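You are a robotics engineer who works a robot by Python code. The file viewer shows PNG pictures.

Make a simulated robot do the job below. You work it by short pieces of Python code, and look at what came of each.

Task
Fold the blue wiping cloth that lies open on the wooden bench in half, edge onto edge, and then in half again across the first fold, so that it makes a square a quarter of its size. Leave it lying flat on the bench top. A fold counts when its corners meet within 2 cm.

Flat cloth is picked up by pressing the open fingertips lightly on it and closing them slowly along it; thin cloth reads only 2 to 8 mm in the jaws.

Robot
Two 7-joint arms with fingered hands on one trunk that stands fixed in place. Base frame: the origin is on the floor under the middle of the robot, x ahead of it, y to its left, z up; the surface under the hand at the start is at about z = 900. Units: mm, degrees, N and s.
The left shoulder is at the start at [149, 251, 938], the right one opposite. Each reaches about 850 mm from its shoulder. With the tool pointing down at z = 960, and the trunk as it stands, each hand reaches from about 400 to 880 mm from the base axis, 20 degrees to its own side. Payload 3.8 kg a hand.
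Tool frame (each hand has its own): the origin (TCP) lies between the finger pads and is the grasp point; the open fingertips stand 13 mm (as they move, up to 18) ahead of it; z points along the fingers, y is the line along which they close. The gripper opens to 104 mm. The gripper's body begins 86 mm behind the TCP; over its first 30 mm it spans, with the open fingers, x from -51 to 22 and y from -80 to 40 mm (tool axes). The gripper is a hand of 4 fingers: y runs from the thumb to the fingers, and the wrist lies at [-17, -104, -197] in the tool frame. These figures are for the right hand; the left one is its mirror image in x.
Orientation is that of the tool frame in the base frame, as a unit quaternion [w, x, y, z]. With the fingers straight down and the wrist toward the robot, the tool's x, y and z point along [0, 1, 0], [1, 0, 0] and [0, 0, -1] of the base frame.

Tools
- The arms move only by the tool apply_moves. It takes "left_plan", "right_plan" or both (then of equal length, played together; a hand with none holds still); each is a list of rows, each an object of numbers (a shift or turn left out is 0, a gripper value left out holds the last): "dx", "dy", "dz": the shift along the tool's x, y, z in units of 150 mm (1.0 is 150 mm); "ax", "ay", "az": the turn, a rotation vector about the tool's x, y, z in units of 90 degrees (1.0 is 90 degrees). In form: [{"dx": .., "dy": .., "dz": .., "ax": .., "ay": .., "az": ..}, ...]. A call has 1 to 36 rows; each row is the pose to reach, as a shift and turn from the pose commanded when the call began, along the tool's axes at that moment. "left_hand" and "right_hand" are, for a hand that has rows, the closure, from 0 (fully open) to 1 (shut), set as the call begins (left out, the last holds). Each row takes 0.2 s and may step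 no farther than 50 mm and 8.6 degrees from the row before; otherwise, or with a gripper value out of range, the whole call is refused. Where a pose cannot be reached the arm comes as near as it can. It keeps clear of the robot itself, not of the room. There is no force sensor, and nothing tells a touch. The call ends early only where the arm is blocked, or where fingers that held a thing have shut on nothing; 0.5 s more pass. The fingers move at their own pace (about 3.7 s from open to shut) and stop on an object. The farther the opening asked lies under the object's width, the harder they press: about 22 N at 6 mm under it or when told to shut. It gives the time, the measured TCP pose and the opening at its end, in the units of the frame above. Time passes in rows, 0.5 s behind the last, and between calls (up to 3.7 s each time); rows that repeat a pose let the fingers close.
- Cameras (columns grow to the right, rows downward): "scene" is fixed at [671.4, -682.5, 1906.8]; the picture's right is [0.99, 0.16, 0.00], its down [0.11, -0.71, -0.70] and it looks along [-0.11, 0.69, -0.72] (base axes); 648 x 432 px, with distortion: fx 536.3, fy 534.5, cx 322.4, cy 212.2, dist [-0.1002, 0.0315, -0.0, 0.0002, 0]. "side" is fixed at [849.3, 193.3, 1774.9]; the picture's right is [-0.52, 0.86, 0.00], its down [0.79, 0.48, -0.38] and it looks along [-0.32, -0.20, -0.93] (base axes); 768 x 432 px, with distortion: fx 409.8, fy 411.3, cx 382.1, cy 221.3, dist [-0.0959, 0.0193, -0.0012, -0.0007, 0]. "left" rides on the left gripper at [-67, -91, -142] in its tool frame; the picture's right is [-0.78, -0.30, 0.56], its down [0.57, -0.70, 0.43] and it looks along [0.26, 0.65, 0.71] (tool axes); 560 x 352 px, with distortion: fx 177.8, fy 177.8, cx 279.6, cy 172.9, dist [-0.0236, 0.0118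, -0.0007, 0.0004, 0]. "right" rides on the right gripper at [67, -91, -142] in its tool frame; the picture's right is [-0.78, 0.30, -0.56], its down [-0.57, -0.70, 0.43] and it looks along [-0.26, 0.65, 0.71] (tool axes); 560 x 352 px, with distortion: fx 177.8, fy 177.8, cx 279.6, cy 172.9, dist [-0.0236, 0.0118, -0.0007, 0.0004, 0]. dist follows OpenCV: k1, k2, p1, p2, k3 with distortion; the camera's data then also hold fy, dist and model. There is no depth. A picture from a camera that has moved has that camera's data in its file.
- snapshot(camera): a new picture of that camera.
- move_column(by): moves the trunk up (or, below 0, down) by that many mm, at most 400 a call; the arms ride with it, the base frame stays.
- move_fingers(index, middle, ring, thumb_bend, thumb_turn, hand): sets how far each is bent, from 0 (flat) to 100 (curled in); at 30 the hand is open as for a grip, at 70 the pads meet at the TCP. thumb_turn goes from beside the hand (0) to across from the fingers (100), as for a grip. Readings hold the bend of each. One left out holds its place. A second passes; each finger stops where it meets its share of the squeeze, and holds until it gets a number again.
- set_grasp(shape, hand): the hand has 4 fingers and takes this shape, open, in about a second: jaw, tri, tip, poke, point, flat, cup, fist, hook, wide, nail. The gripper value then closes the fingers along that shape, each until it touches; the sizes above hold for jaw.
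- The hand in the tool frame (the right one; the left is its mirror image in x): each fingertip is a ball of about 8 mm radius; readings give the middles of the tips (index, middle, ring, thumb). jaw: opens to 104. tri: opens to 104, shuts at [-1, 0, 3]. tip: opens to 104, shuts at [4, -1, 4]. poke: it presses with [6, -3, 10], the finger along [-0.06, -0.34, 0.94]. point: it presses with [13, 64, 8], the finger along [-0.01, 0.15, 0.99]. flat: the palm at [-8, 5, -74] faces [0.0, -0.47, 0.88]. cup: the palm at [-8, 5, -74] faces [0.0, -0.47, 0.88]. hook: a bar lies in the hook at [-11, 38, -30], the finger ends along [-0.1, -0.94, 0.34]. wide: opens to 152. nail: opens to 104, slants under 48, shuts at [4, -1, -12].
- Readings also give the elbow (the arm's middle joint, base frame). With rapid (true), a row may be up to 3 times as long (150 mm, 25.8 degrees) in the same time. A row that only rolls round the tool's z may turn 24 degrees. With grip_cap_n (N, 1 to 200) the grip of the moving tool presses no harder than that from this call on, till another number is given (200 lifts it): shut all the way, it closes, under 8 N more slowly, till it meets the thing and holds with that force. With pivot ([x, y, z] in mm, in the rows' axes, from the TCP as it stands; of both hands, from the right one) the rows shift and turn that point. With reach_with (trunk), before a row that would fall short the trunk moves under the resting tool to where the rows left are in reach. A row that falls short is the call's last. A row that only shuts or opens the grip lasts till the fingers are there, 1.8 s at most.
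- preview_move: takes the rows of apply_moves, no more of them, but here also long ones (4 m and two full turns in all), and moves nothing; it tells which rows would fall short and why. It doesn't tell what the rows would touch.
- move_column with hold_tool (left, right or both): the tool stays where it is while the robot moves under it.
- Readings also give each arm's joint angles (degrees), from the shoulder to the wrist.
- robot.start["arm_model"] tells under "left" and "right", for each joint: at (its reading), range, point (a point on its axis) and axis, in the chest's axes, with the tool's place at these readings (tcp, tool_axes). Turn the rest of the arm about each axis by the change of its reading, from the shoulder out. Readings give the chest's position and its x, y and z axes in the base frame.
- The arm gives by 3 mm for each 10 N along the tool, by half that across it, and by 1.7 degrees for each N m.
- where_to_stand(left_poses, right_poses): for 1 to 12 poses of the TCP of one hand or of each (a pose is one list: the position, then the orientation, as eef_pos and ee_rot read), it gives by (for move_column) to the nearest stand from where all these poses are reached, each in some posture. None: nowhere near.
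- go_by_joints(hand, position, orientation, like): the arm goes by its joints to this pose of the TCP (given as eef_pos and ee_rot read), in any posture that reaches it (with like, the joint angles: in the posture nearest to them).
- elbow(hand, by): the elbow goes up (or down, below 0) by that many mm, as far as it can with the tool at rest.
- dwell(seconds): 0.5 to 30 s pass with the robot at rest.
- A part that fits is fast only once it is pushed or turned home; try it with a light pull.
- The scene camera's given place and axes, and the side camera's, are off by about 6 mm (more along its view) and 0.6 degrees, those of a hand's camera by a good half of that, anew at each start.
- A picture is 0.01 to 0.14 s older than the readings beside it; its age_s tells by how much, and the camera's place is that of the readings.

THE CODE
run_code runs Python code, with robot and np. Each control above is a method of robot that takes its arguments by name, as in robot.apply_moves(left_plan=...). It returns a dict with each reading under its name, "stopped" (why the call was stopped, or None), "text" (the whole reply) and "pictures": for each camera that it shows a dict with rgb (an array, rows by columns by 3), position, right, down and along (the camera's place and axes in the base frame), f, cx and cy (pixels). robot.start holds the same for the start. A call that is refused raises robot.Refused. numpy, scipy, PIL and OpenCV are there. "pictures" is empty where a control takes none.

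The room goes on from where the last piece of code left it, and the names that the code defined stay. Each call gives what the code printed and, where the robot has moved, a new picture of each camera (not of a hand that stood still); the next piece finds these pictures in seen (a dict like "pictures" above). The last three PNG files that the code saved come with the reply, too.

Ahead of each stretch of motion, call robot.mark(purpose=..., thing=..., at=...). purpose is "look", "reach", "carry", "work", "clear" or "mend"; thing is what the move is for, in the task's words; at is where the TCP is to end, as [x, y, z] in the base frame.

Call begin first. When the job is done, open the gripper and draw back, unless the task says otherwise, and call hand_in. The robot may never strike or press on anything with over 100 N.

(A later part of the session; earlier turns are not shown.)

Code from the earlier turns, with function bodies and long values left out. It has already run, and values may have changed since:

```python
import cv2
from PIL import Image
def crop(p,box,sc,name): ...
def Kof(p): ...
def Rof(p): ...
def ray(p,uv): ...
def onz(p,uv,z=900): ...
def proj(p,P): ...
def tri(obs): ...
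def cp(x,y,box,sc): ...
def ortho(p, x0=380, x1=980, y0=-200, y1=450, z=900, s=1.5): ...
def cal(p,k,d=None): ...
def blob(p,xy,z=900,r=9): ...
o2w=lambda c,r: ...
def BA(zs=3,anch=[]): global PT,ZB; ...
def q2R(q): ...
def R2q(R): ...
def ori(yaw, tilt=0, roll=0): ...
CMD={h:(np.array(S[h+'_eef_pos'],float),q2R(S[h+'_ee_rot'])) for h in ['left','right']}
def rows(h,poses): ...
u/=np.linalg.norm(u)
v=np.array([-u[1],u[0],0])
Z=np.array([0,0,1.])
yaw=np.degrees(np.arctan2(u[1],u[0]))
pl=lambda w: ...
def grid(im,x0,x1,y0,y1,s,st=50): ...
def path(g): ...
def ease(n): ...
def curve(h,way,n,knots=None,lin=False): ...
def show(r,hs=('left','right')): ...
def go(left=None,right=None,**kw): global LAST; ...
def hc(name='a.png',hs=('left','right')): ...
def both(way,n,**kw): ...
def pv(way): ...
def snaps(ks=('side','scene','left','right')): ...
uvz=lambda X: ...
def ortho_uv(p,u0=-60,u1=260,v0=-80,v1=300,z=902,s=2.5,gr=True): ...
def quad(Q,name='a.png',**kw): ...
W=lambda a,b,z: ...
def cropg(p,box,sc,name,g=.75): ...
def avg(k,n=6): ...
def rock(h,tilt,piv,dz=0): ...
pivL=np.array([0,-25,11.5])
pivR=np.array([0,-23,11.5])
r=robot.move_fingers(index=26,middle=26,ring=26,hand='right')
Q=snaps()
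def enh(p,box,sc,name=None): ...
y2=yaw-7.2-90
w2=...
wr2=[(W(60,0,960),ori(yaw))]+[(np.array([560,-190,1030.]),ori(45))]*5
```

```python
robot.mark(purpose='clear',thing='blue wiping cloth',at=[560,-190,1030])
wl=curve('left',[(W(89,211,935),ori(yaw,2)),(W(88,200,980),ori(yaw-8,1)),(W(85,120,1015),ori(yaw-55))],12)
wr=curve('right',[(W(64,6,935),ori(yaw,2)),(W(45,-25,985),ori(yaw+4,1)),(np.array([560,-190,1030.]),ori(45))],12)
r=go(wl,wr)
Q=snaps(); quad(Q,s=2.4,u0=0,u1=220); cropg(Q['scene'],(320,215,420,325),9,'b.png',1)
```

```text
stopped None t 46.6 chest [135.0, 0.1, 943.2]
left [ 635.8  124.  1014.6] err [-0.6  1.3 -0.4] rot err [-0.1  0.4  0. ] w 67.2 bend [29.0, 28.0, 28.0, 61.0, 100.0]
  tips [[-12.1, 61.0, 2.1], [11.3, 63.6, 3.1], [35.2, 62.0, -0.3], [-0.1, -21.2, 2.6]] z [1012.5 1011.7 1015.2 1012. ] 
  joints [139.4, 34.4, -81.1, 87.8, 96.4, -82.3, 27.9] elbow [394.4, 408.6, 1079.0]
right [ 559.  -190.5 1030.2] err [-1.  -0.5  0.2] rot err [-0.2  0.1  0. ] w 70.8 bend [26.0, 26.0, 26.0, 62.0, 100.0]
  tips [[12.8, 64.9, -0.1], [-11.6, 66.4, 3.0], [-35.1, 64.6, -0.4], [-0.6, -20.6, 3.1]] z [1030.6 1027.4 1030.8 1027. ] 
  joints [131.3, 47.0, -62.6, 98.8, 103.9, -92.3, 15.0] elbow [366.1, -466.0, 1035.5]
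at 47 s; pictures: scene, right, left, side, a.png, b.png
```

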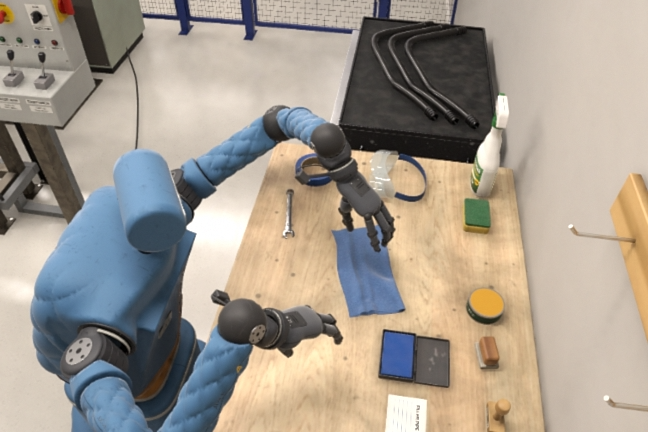

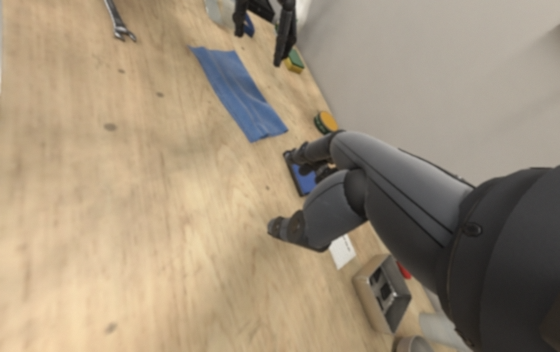

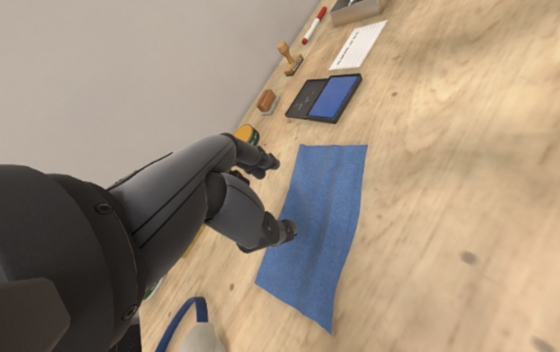

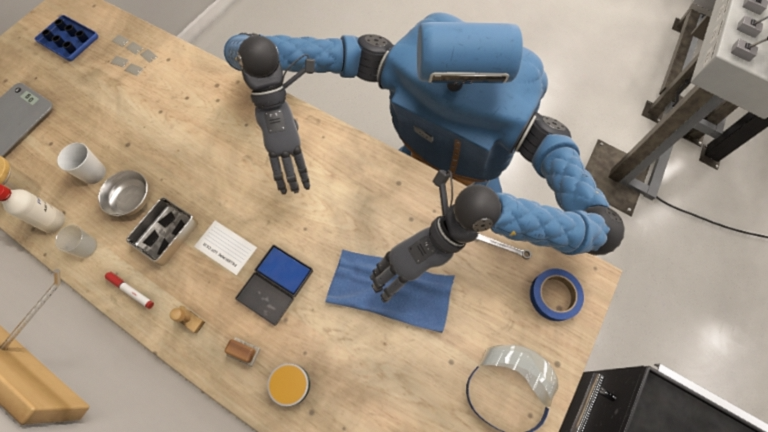

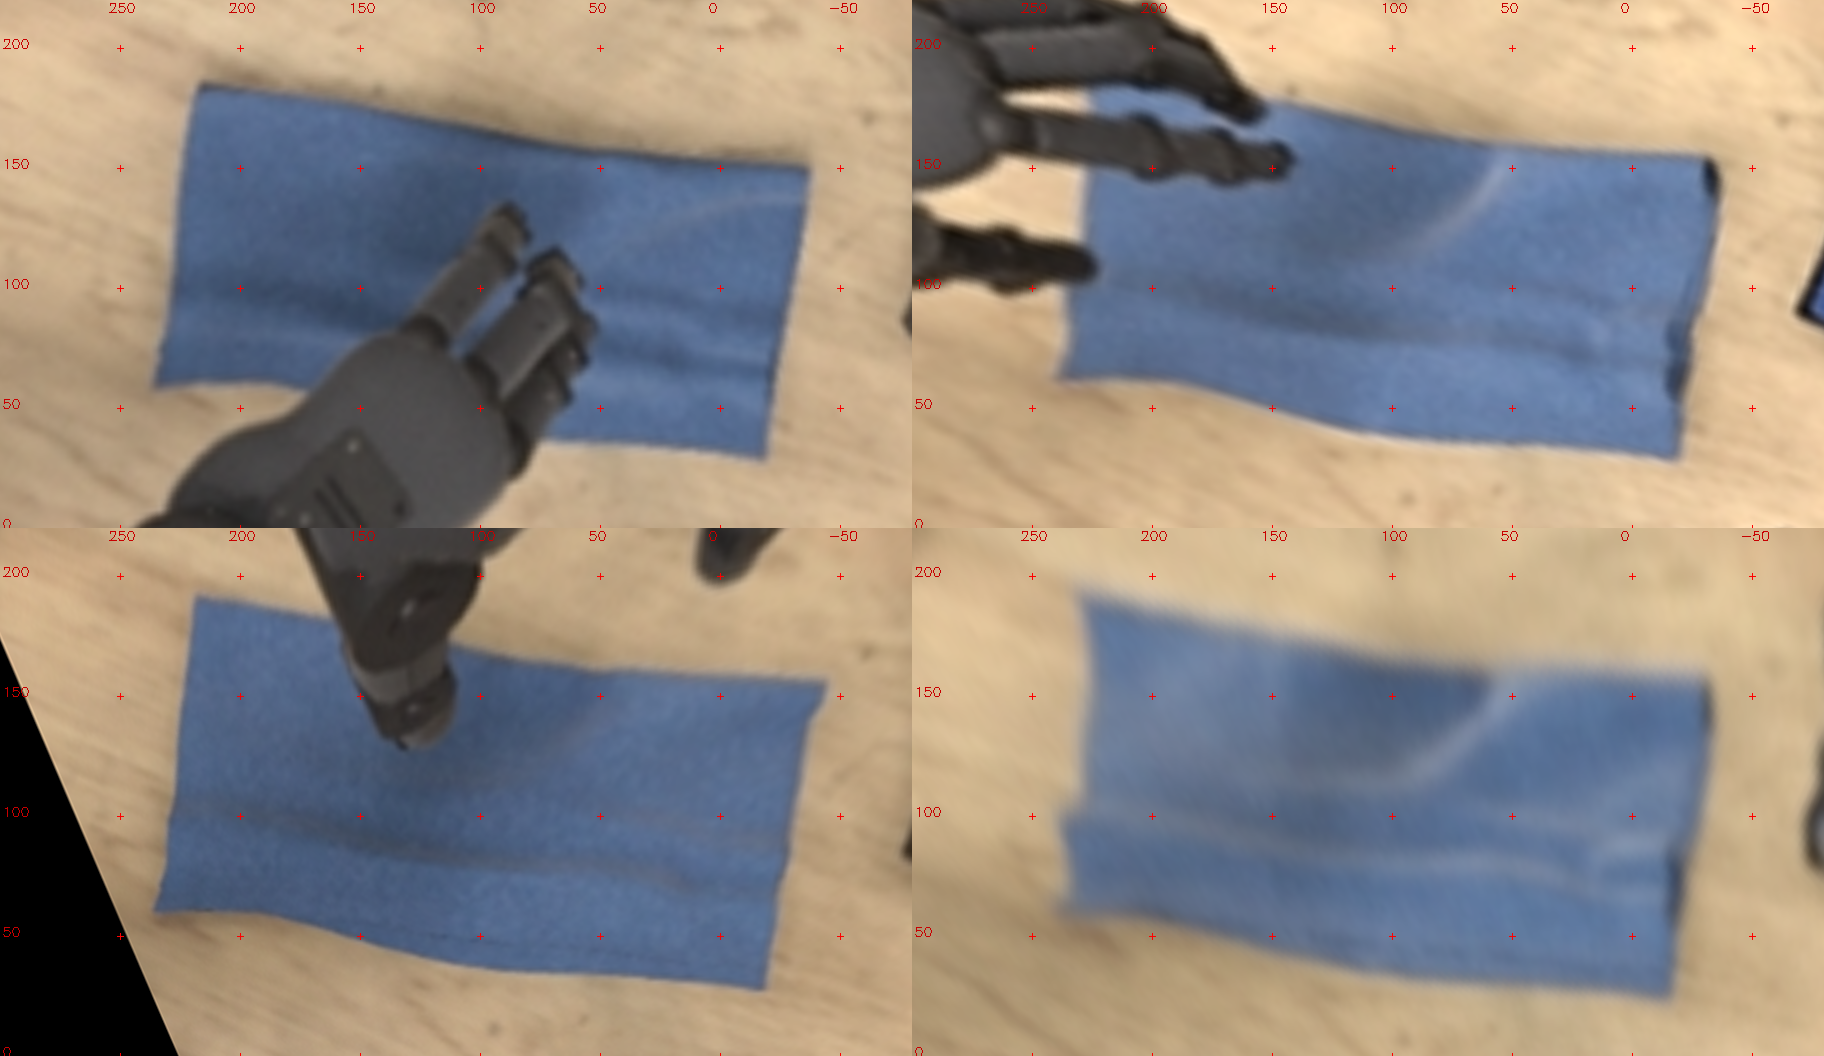

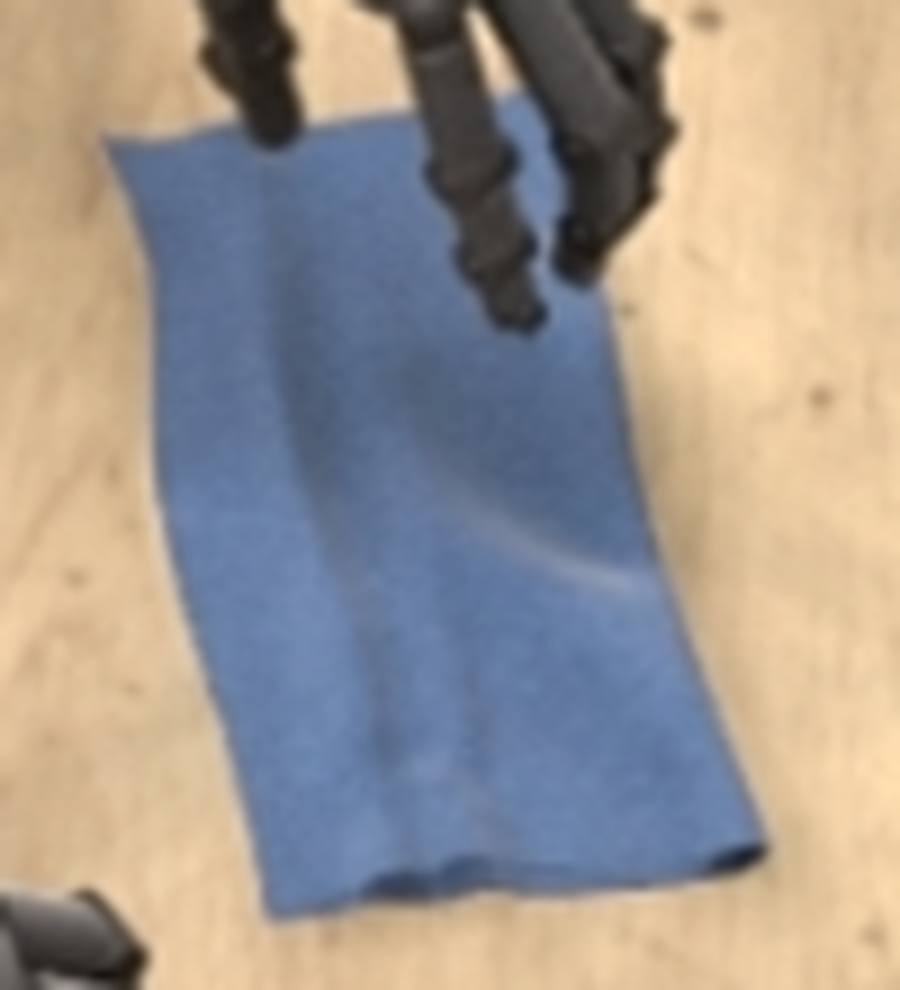

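```python
e=0.989*u-0.148*v; n=0.148*u+0.989*v; y2=float(np.degrees(np.arctan2(-n[1],-n[0]))); print(y2)
O2=W(29,-19,0)
F=lambda s,t,z:O2+s*e+t*n+z*Z
stz=lambda X:np.array([(X-O2)@e,(X-O2)@n,X[2]])
robot.mark(purpose='reach',thing='right end of the half-folded blue wiping cloth',at=list(map(float,F(55,26.5,913))))
r=go(curve('left',[(F(53,45,975),ori(y2+8)),(F(55,26.5,930),ori(y2))],10),None,left_hand=.71)
print(stz(np.array(r['left_eef_pos'])))
Q=snaps(); quad(Q,s=3.5,u0=0,u1=200,v0=-80,v1=150)
```

```text
-73.484717776704
stopped None t 49.1 chest [134.9, -0.6, 944.6]
left [689.9  15.6 932. ] err [0.2 1.5 2. ] rot err [ 0.2  0.1 -0. ] w 30.0 bend [58.0, 58.0, 58.0, 58.0, 100.0]
  tips [[-9.5, 23.3, 4.4], [11.2, 23.2, 3.3], [30.9, 22.9, -0.6], [0.4, -23.6, 2.9]] z [927.5 928.6 932.6 929.2] 
  joints [123.3, 13.7, -74.5, 58.2, 107.2, -78.8, -25.3] elbow [458.9, 300.1, 1018.6]
[ 55.6  27.8 932. ]
at 49 s; pictures: scene, left, side, a.png
```

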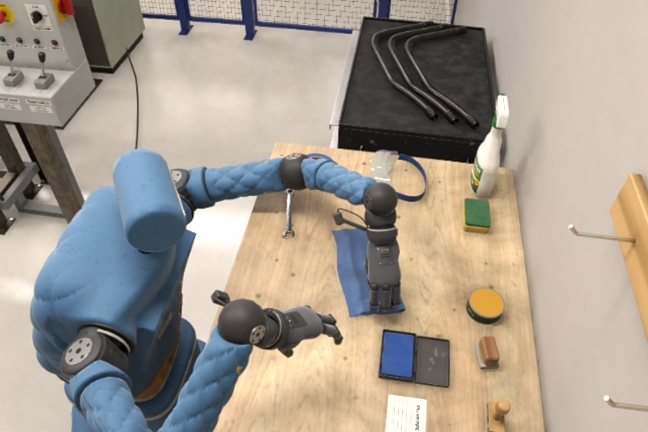

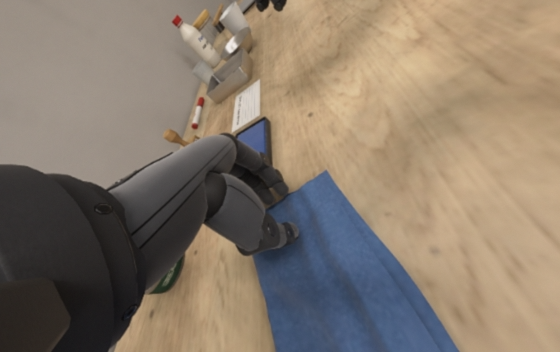

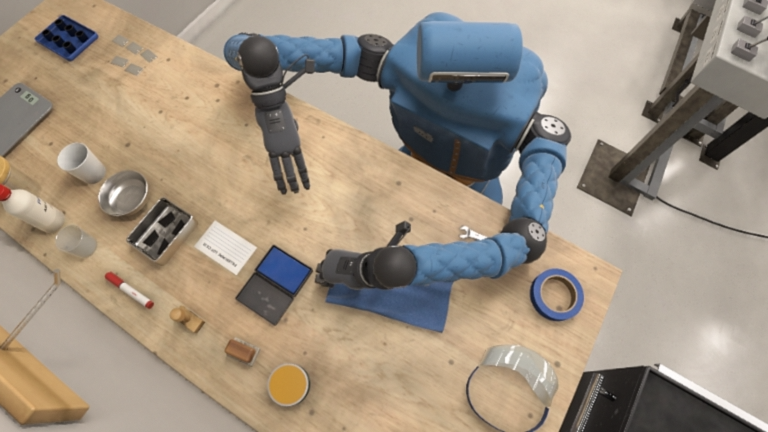

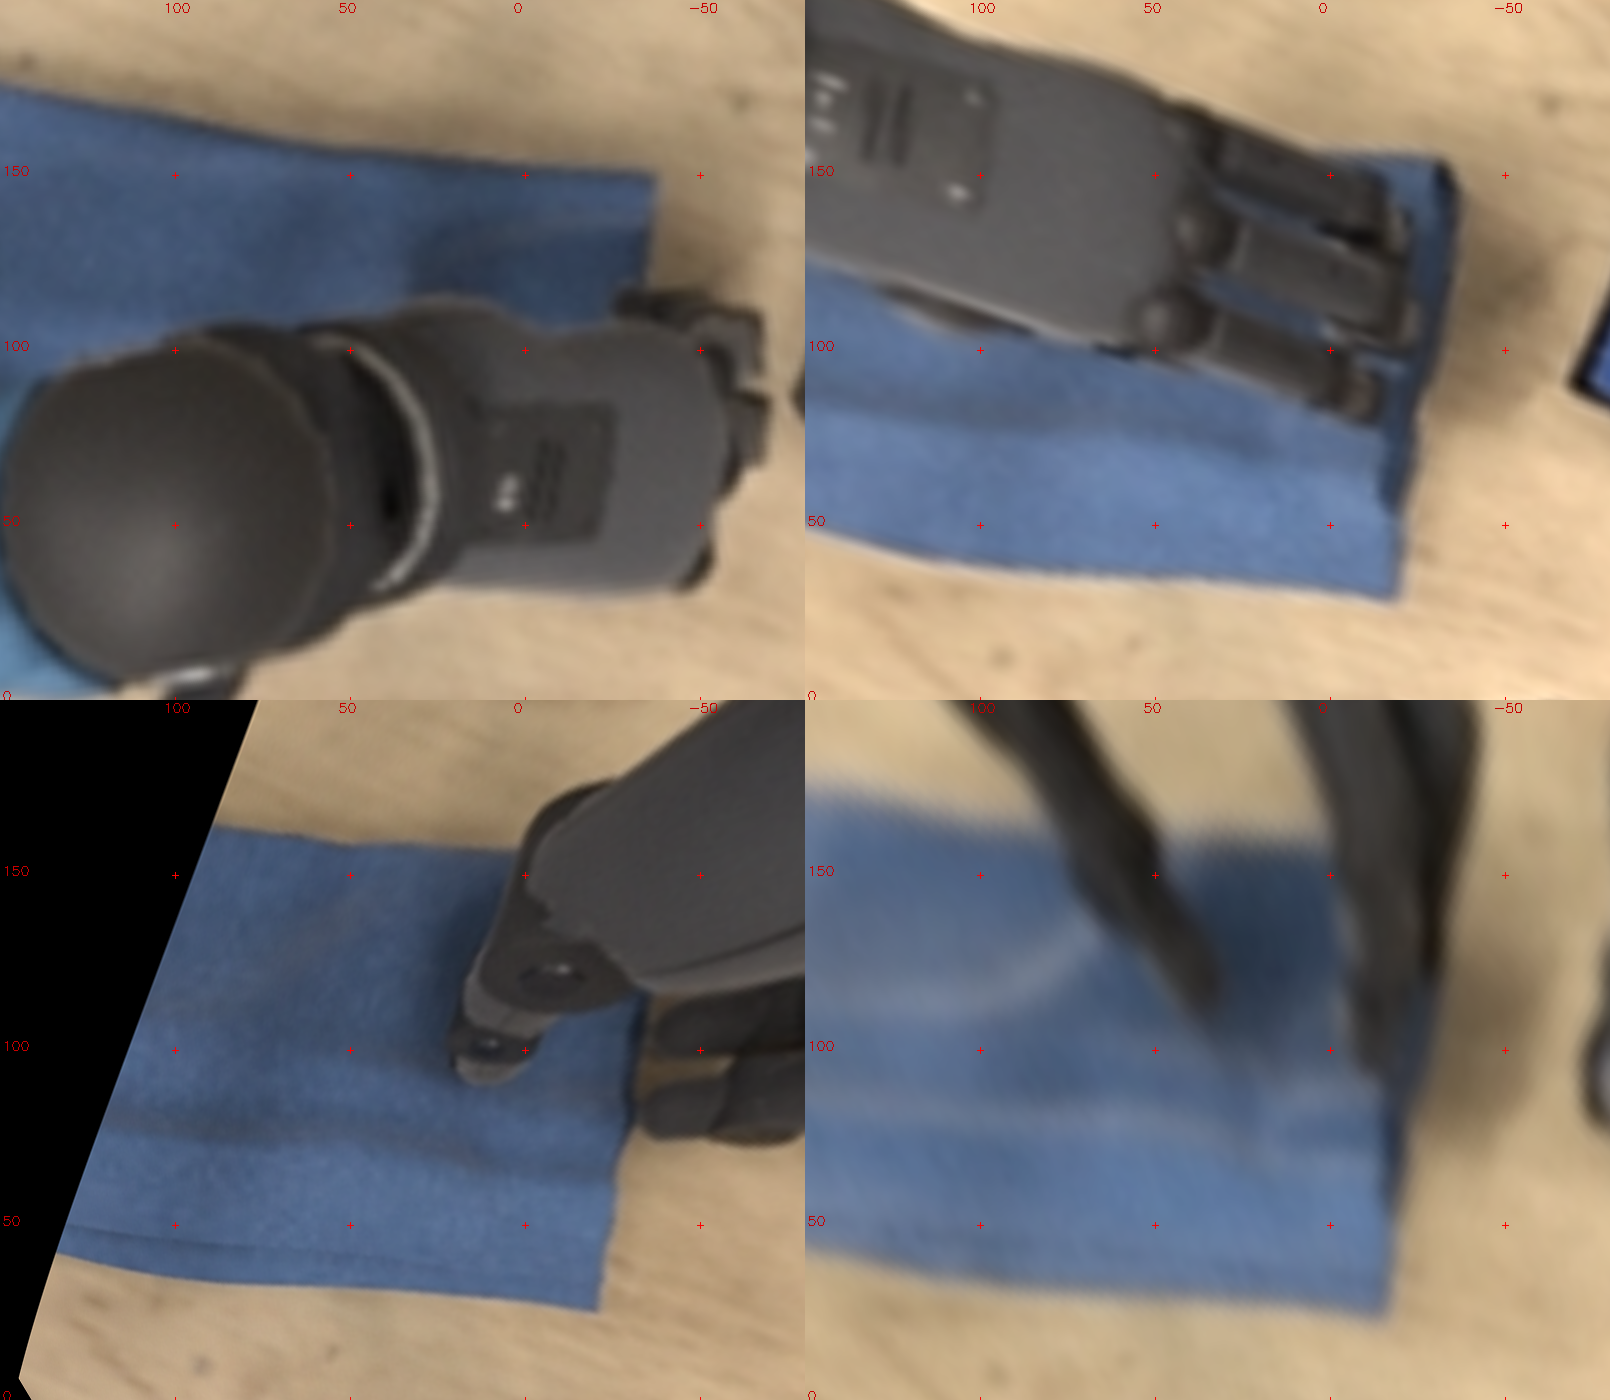

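```python
r=go(curve('left',[(F(55,25.5,909),ori(y2))],4),None)
if 912<r['left_eef_pos'][2]<917:
    r=go([CMD['left']]*2,None,left_hand=1)
print(stz(np.array(r['left_eef_pos'])))
Q=snaps(); quad(Q,s=3.5,u0=0,u1=200,v0=-80,v1=150); cropg(Q['left'],(200,130,400,330),5,'b.png')
```

```text
stopped None t 50.3 chest [135.5, 0.6, 944.7]
left [690.6  13.4 914.1] err [0.6 0.2 5.1] rot err [-0.1  0.1 -0.2] w 30.0 bend [58.0, 59.0, 58.0, 58.0, 100.0]
  tips [[-9.5, 23.3, 4.4], [11.2, 23.2, 3.3], [30.9, 22.9, -0.6], [0.4, -23.6, 2.9]] z [909.7 910.9 914.8 911.1] 
  joints [121.3, 14.6, -74.6, 60.6, 105.9, -76.9, -24.7] elbow [463.8, 304.6, 1008.2]
stopped None t 52.3 chest [135.5, 0.7, 944.6]
left [690.3  13.6 914.1] err [0.3 0.4 5.1] rot err [-0.   0.1 -0.2] w 0.0 bend [69.0, 71.0, 72.0, 70.0, 100.0]
  tips [[-7.4, 3.4, 4.9], [10.8, 4.1, 1.5], [29.1, 1.3, 1.2], [0.9, -9.9, 3.3]] z [909.2 912.6 913.  910.8] 
  joints [121.3, 14.6, -74.7, 60.6, 105.9, -77.0, -24.7] elbow [463.8, 304.6, 1008.2]
[ 55.4  25.8 914.1]
at 52 s; pictures: scene, left, side, a.png, b.png
```

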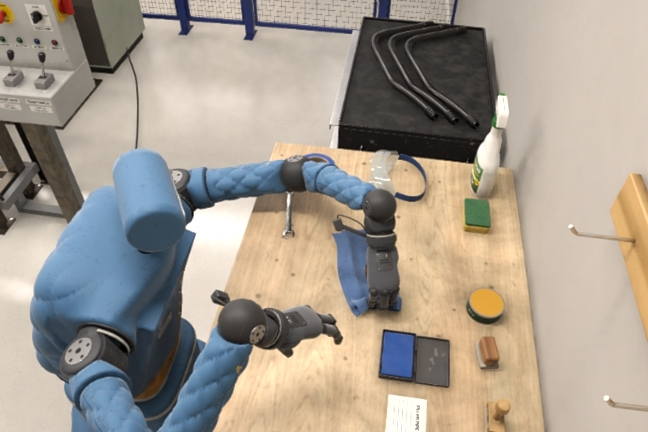

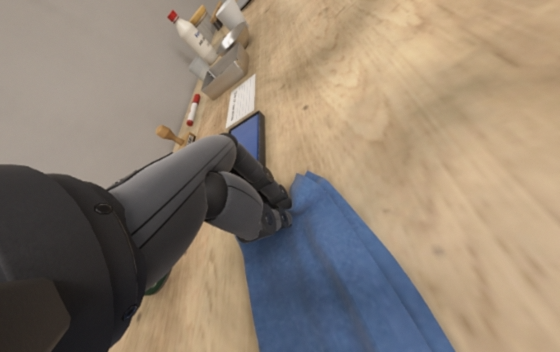

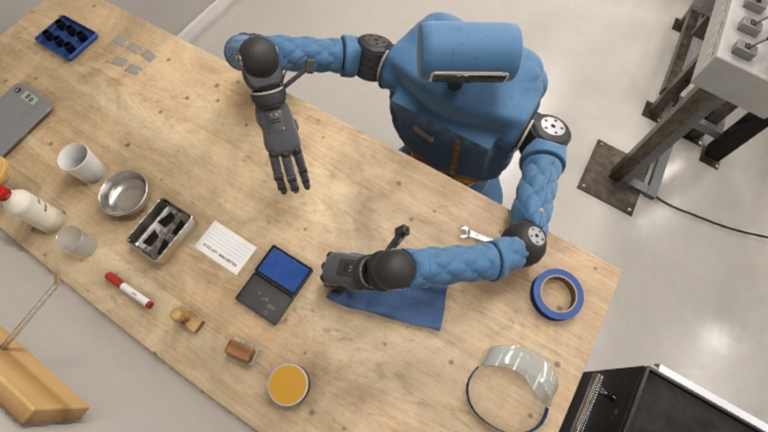

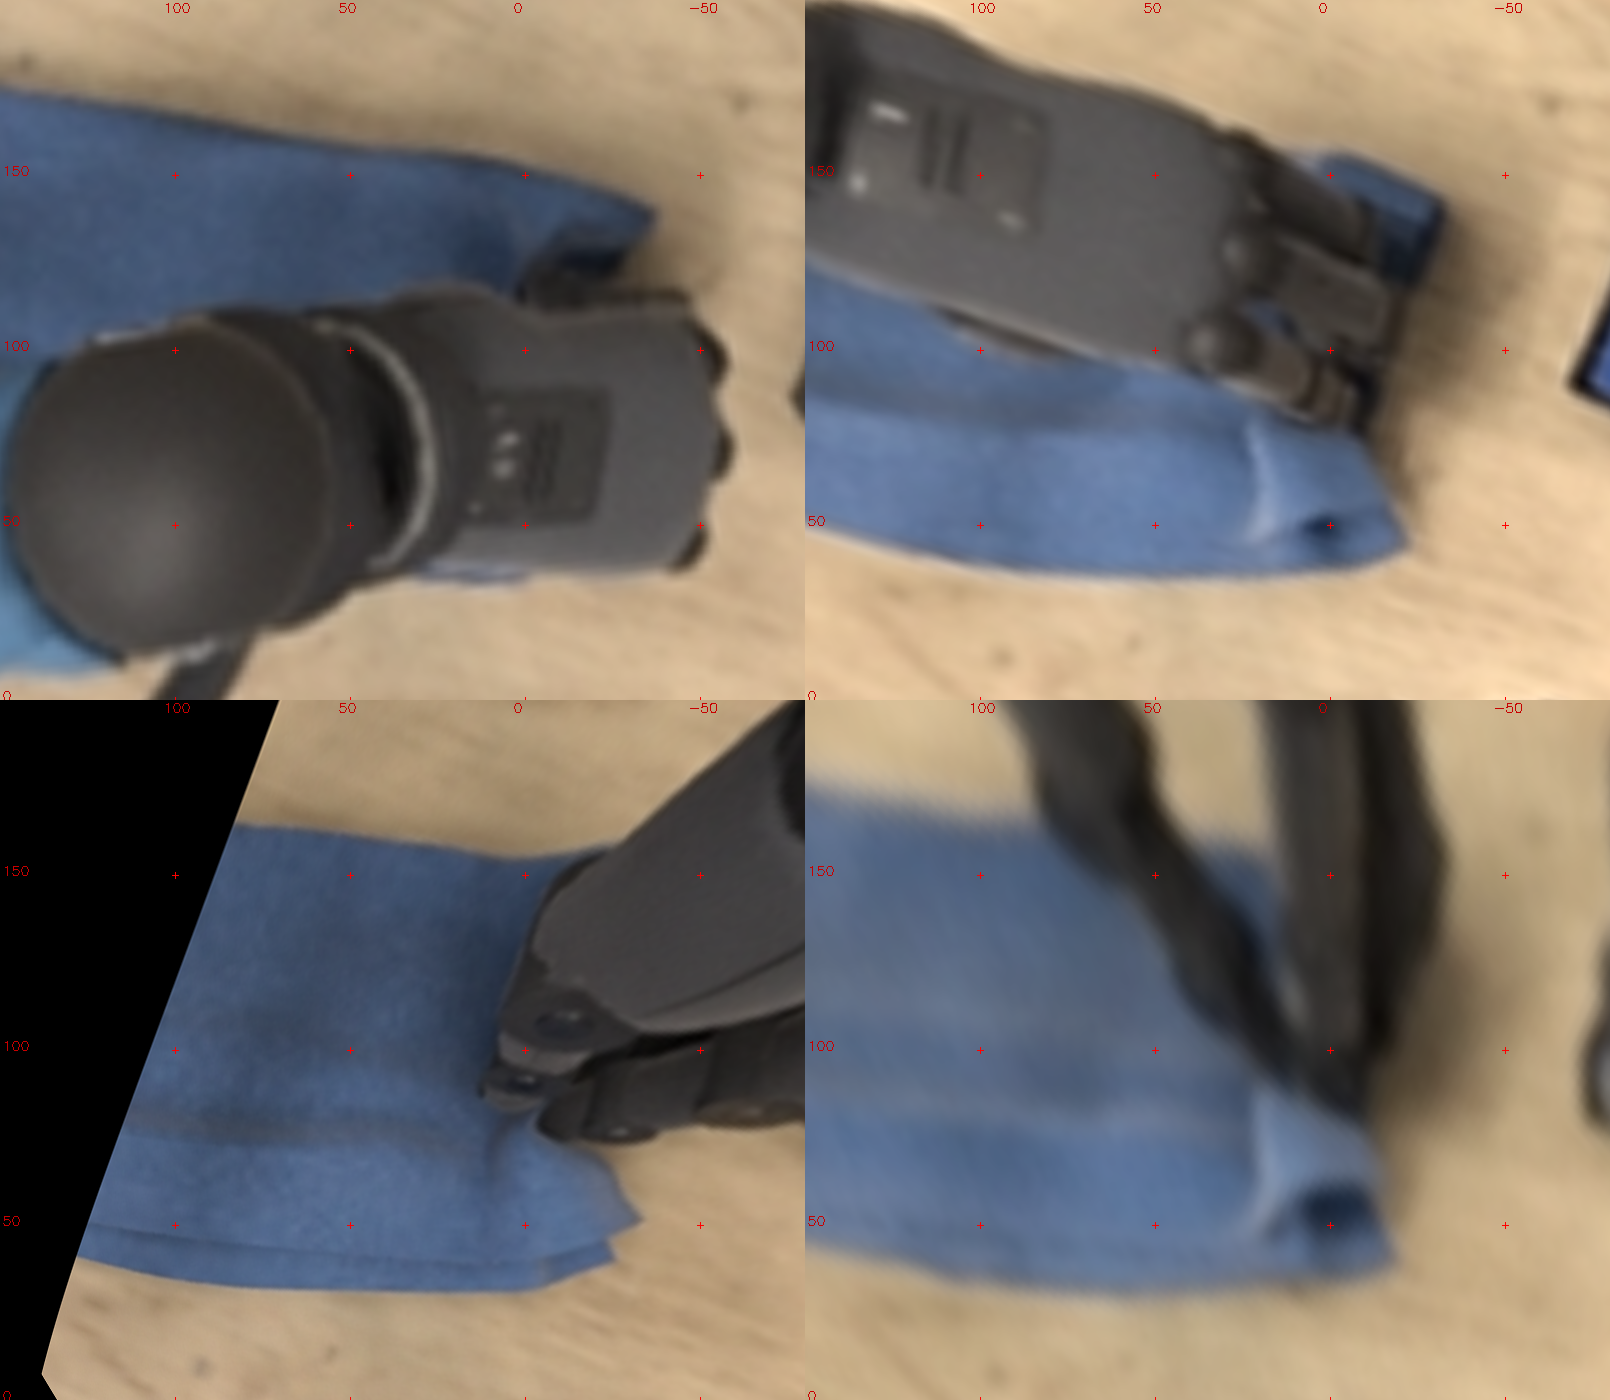

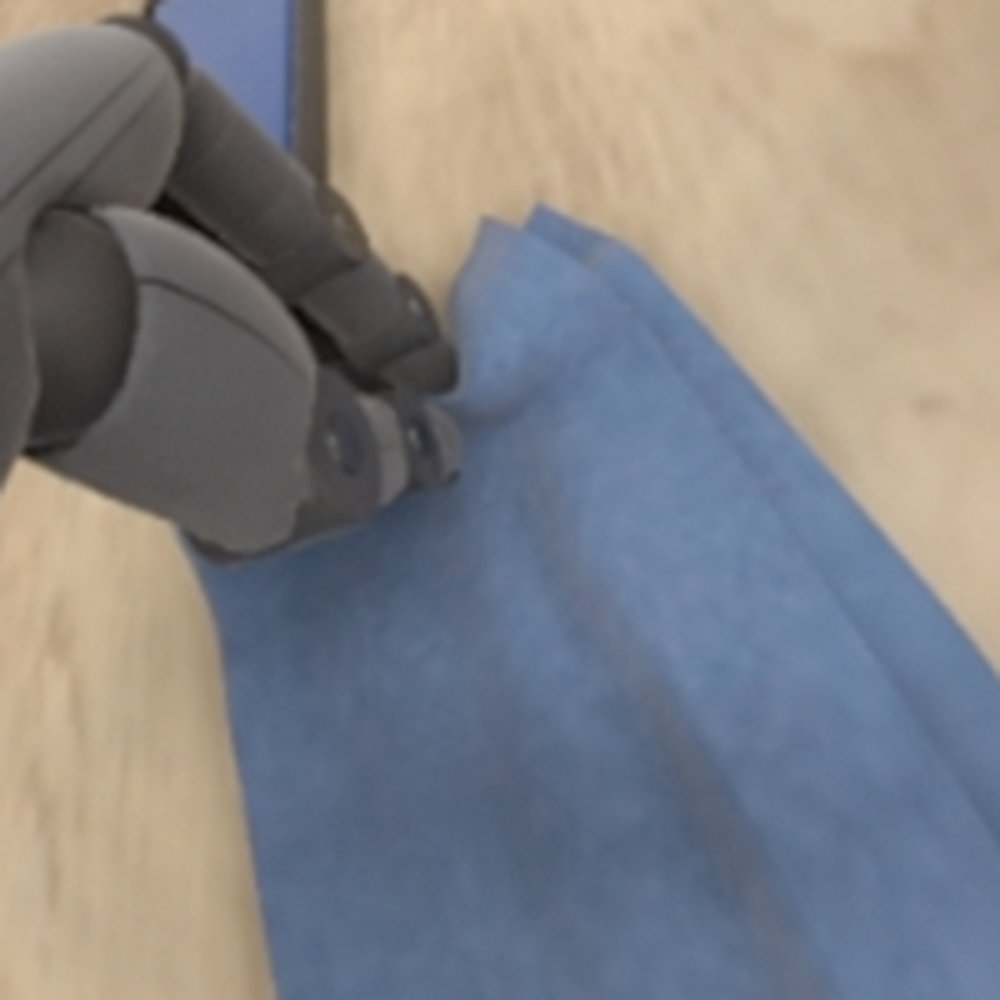

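```python
robot.mark(purpose='work',thing='blue wiping cloth, second fold',at=list(map(float,F(48,215,930))))
r=go(curve('left',[(F(55,28,930),ori(y2)),(F(54,48,960),ori(y2)),(F(53,75,978),ori(y2,3))],8),None)
def views():
    global Q
    Q=snaps()
    def c(k,box,s):
        im=Image.fromarray(Q[k]['rgb']).crop(box); im=np.array(im.resize((700,700),Image.BICUBIC)); return (255*(im/255.)**.8).astype('u1')
    Image.fromarray(np.vstack([np.hstack([c('side',(320,220,460,360),0),c('scene',(310,205,430,325),0)]),np.hstack([c('left',(200,140,410,350),0),c('right',(175,20,300,145),0)])])).save('a.png')
views()
```

```text
stopped None t 54.3 chest [135.3, -1.1, 942.0]
left [673.2  60.5 981. ] err [-0.8  0.4  3. ] rot err [ 0.3  0.1 -0.1] w 0.0 bend [69.0, 71.0, 72.0, 70.0, 100.0]
  tips [[-7.3, 4.9, 4.7], [11.5, 4.0, 3.7], [29.1, 1.3, 1.2], [1.7, -9.1, 4.1]] z [976.5 977.5 979.9 976.5] 
  joints [126.4, 20.8, -71.0, 62.7, 110.4, -82.5, -24.8] elbow [446.2, 338.2, 1033.9]
at 54 s; pictures: scene, left, side, a.png
```

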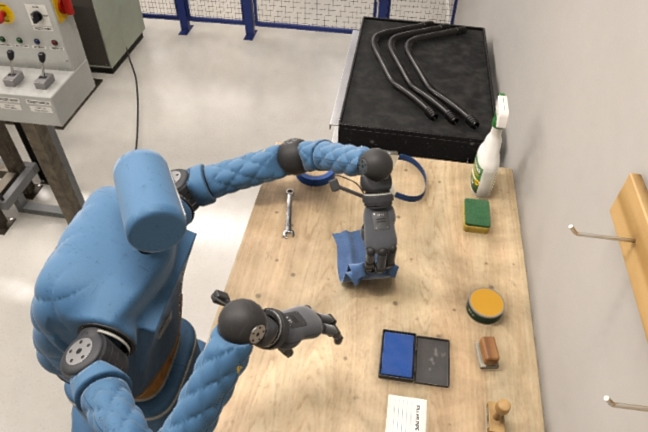

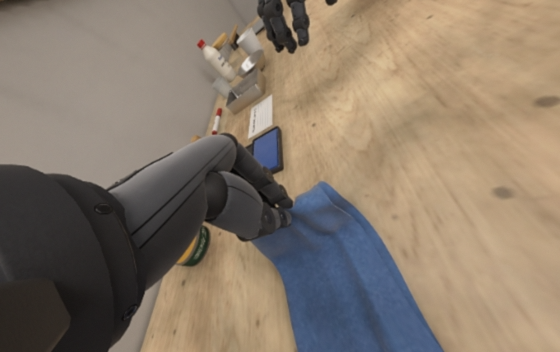

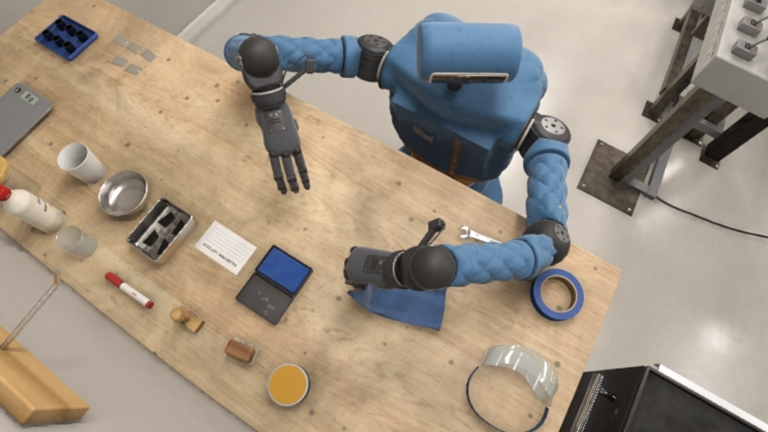

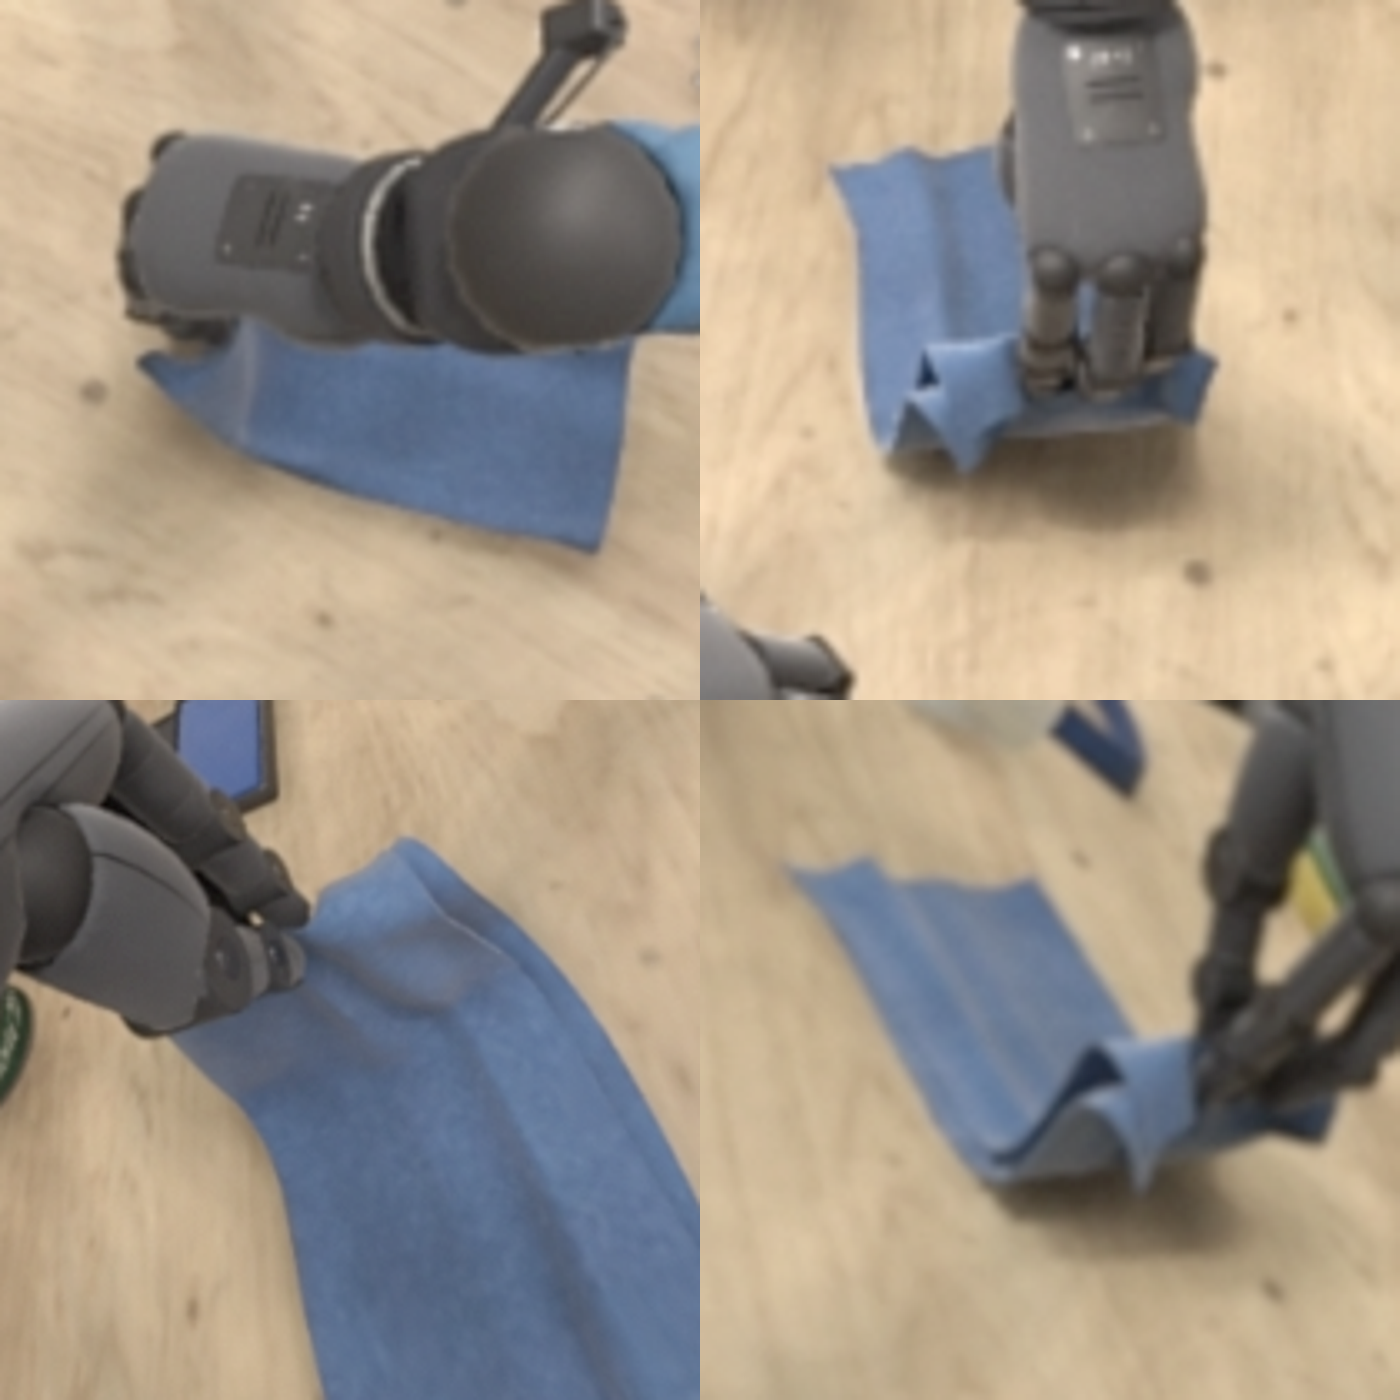

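```python
w=[(F(52,117,986),ori(y2,13)),(F(50,165,974),ori(y2,27)),(F(48,205,945),ori(y2,42))]
tx=robot.preview_move(left_plan=rows('left',w))['text']; print(tx)
r=go(curve('left',w[:2],9),None)
views(); quad(Q,'b.png',s=2.4,u0=0,u1=220)
```

```text
every row is in reach
left fingertips at the last pose, as now bent (base frame): [[627.0, 175.0, 947.0], [644.0, 182.0, 947.0], [660.0, 191.0, 947.0], [632.0, 189.0, 939.0]]
stopped stopped in row 9 (left hand): the arm was blocked; the commanded pose is now the measured one t 57.4 chest [137.4, -0.8, 942.1]
left [647.2 137.3 981.9] err [ 1.7 -8.2  7.9] rot err [2.9 0.3 0.1] w 0.0 bend [68.0, 71.0, 72.0, 70.0, 100.0]
  tips [[-7.3, 4.9, 4.7], [11.5, 5.1, 2.6], [29.1, 1.3, 1.2], [1.5, -8.1, 3.3]] z [979.6 981.7 981.5 975.6] 
  joints [116.7, 45.1, -65.2, 85.2, 122.5, -65.5, -30.7] elbow [392.1, 458.1, 975.2]
clock: 57.4
left_eef_pos: [647.2, 137.3, 981.9]
left_ee_rot: [0.206, 0.968, 0.14, 0.033]
left_grip_width: 0.0
left_shape: jaw
left_bend: [68.0, 71.0, 72.0, 70.0, 100.0]
left_fingertips: [[-7.3, 4.9, 4.7], [11.5, 5.1, 2.6], [29.1, 1.3, 1.2], [1.5, -8.1, 3.3]]
left_joint angles: [116.7, 45.1, -65.2, 85.2, 122.5, -65.5, -30.7]
left_elbow: [392.1, 458.1, 975.2]
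right_eef_pos: [557.5, -189.1, 1029.4]
right_ee_rot: [0.0, 0.383, 0.924, 0.002]
right_grip_width: 70.8
right_shape: fingers
right_bend: [26.0, 26.0, 26.0, 62.0, 100.0]
right_fingertips: [[12.8, 64.9, -0.1], [-11.6, 66.4, 3.0], [-35.1, 64.6, -0.4], [-0.6, -20.6, 3.1]]
right_joint angles: [131.5, 46.9, -62.5, 98.7, 104.0, -92.4, 15.2]
right_elbow: [372.0, -470.1, 1038.1]
left joints allow a turn about the tool's z of: [70.0, -200.0]
trunk travel left (down, up): [-94.0, 662.0]
chest position: [137.4, -0.8, 942.1]
chest axes: [[0.9351, 0.0001, -0.3544], [-0.0001, 1.0, 0.0], [0.3544, 0.0, 0.9351]]
stopped in row 9 (left hand): the arm was blocked; the commanded pose is now the measured one
at 57 s; pictures: scene, left, side, a.png, b.png
```

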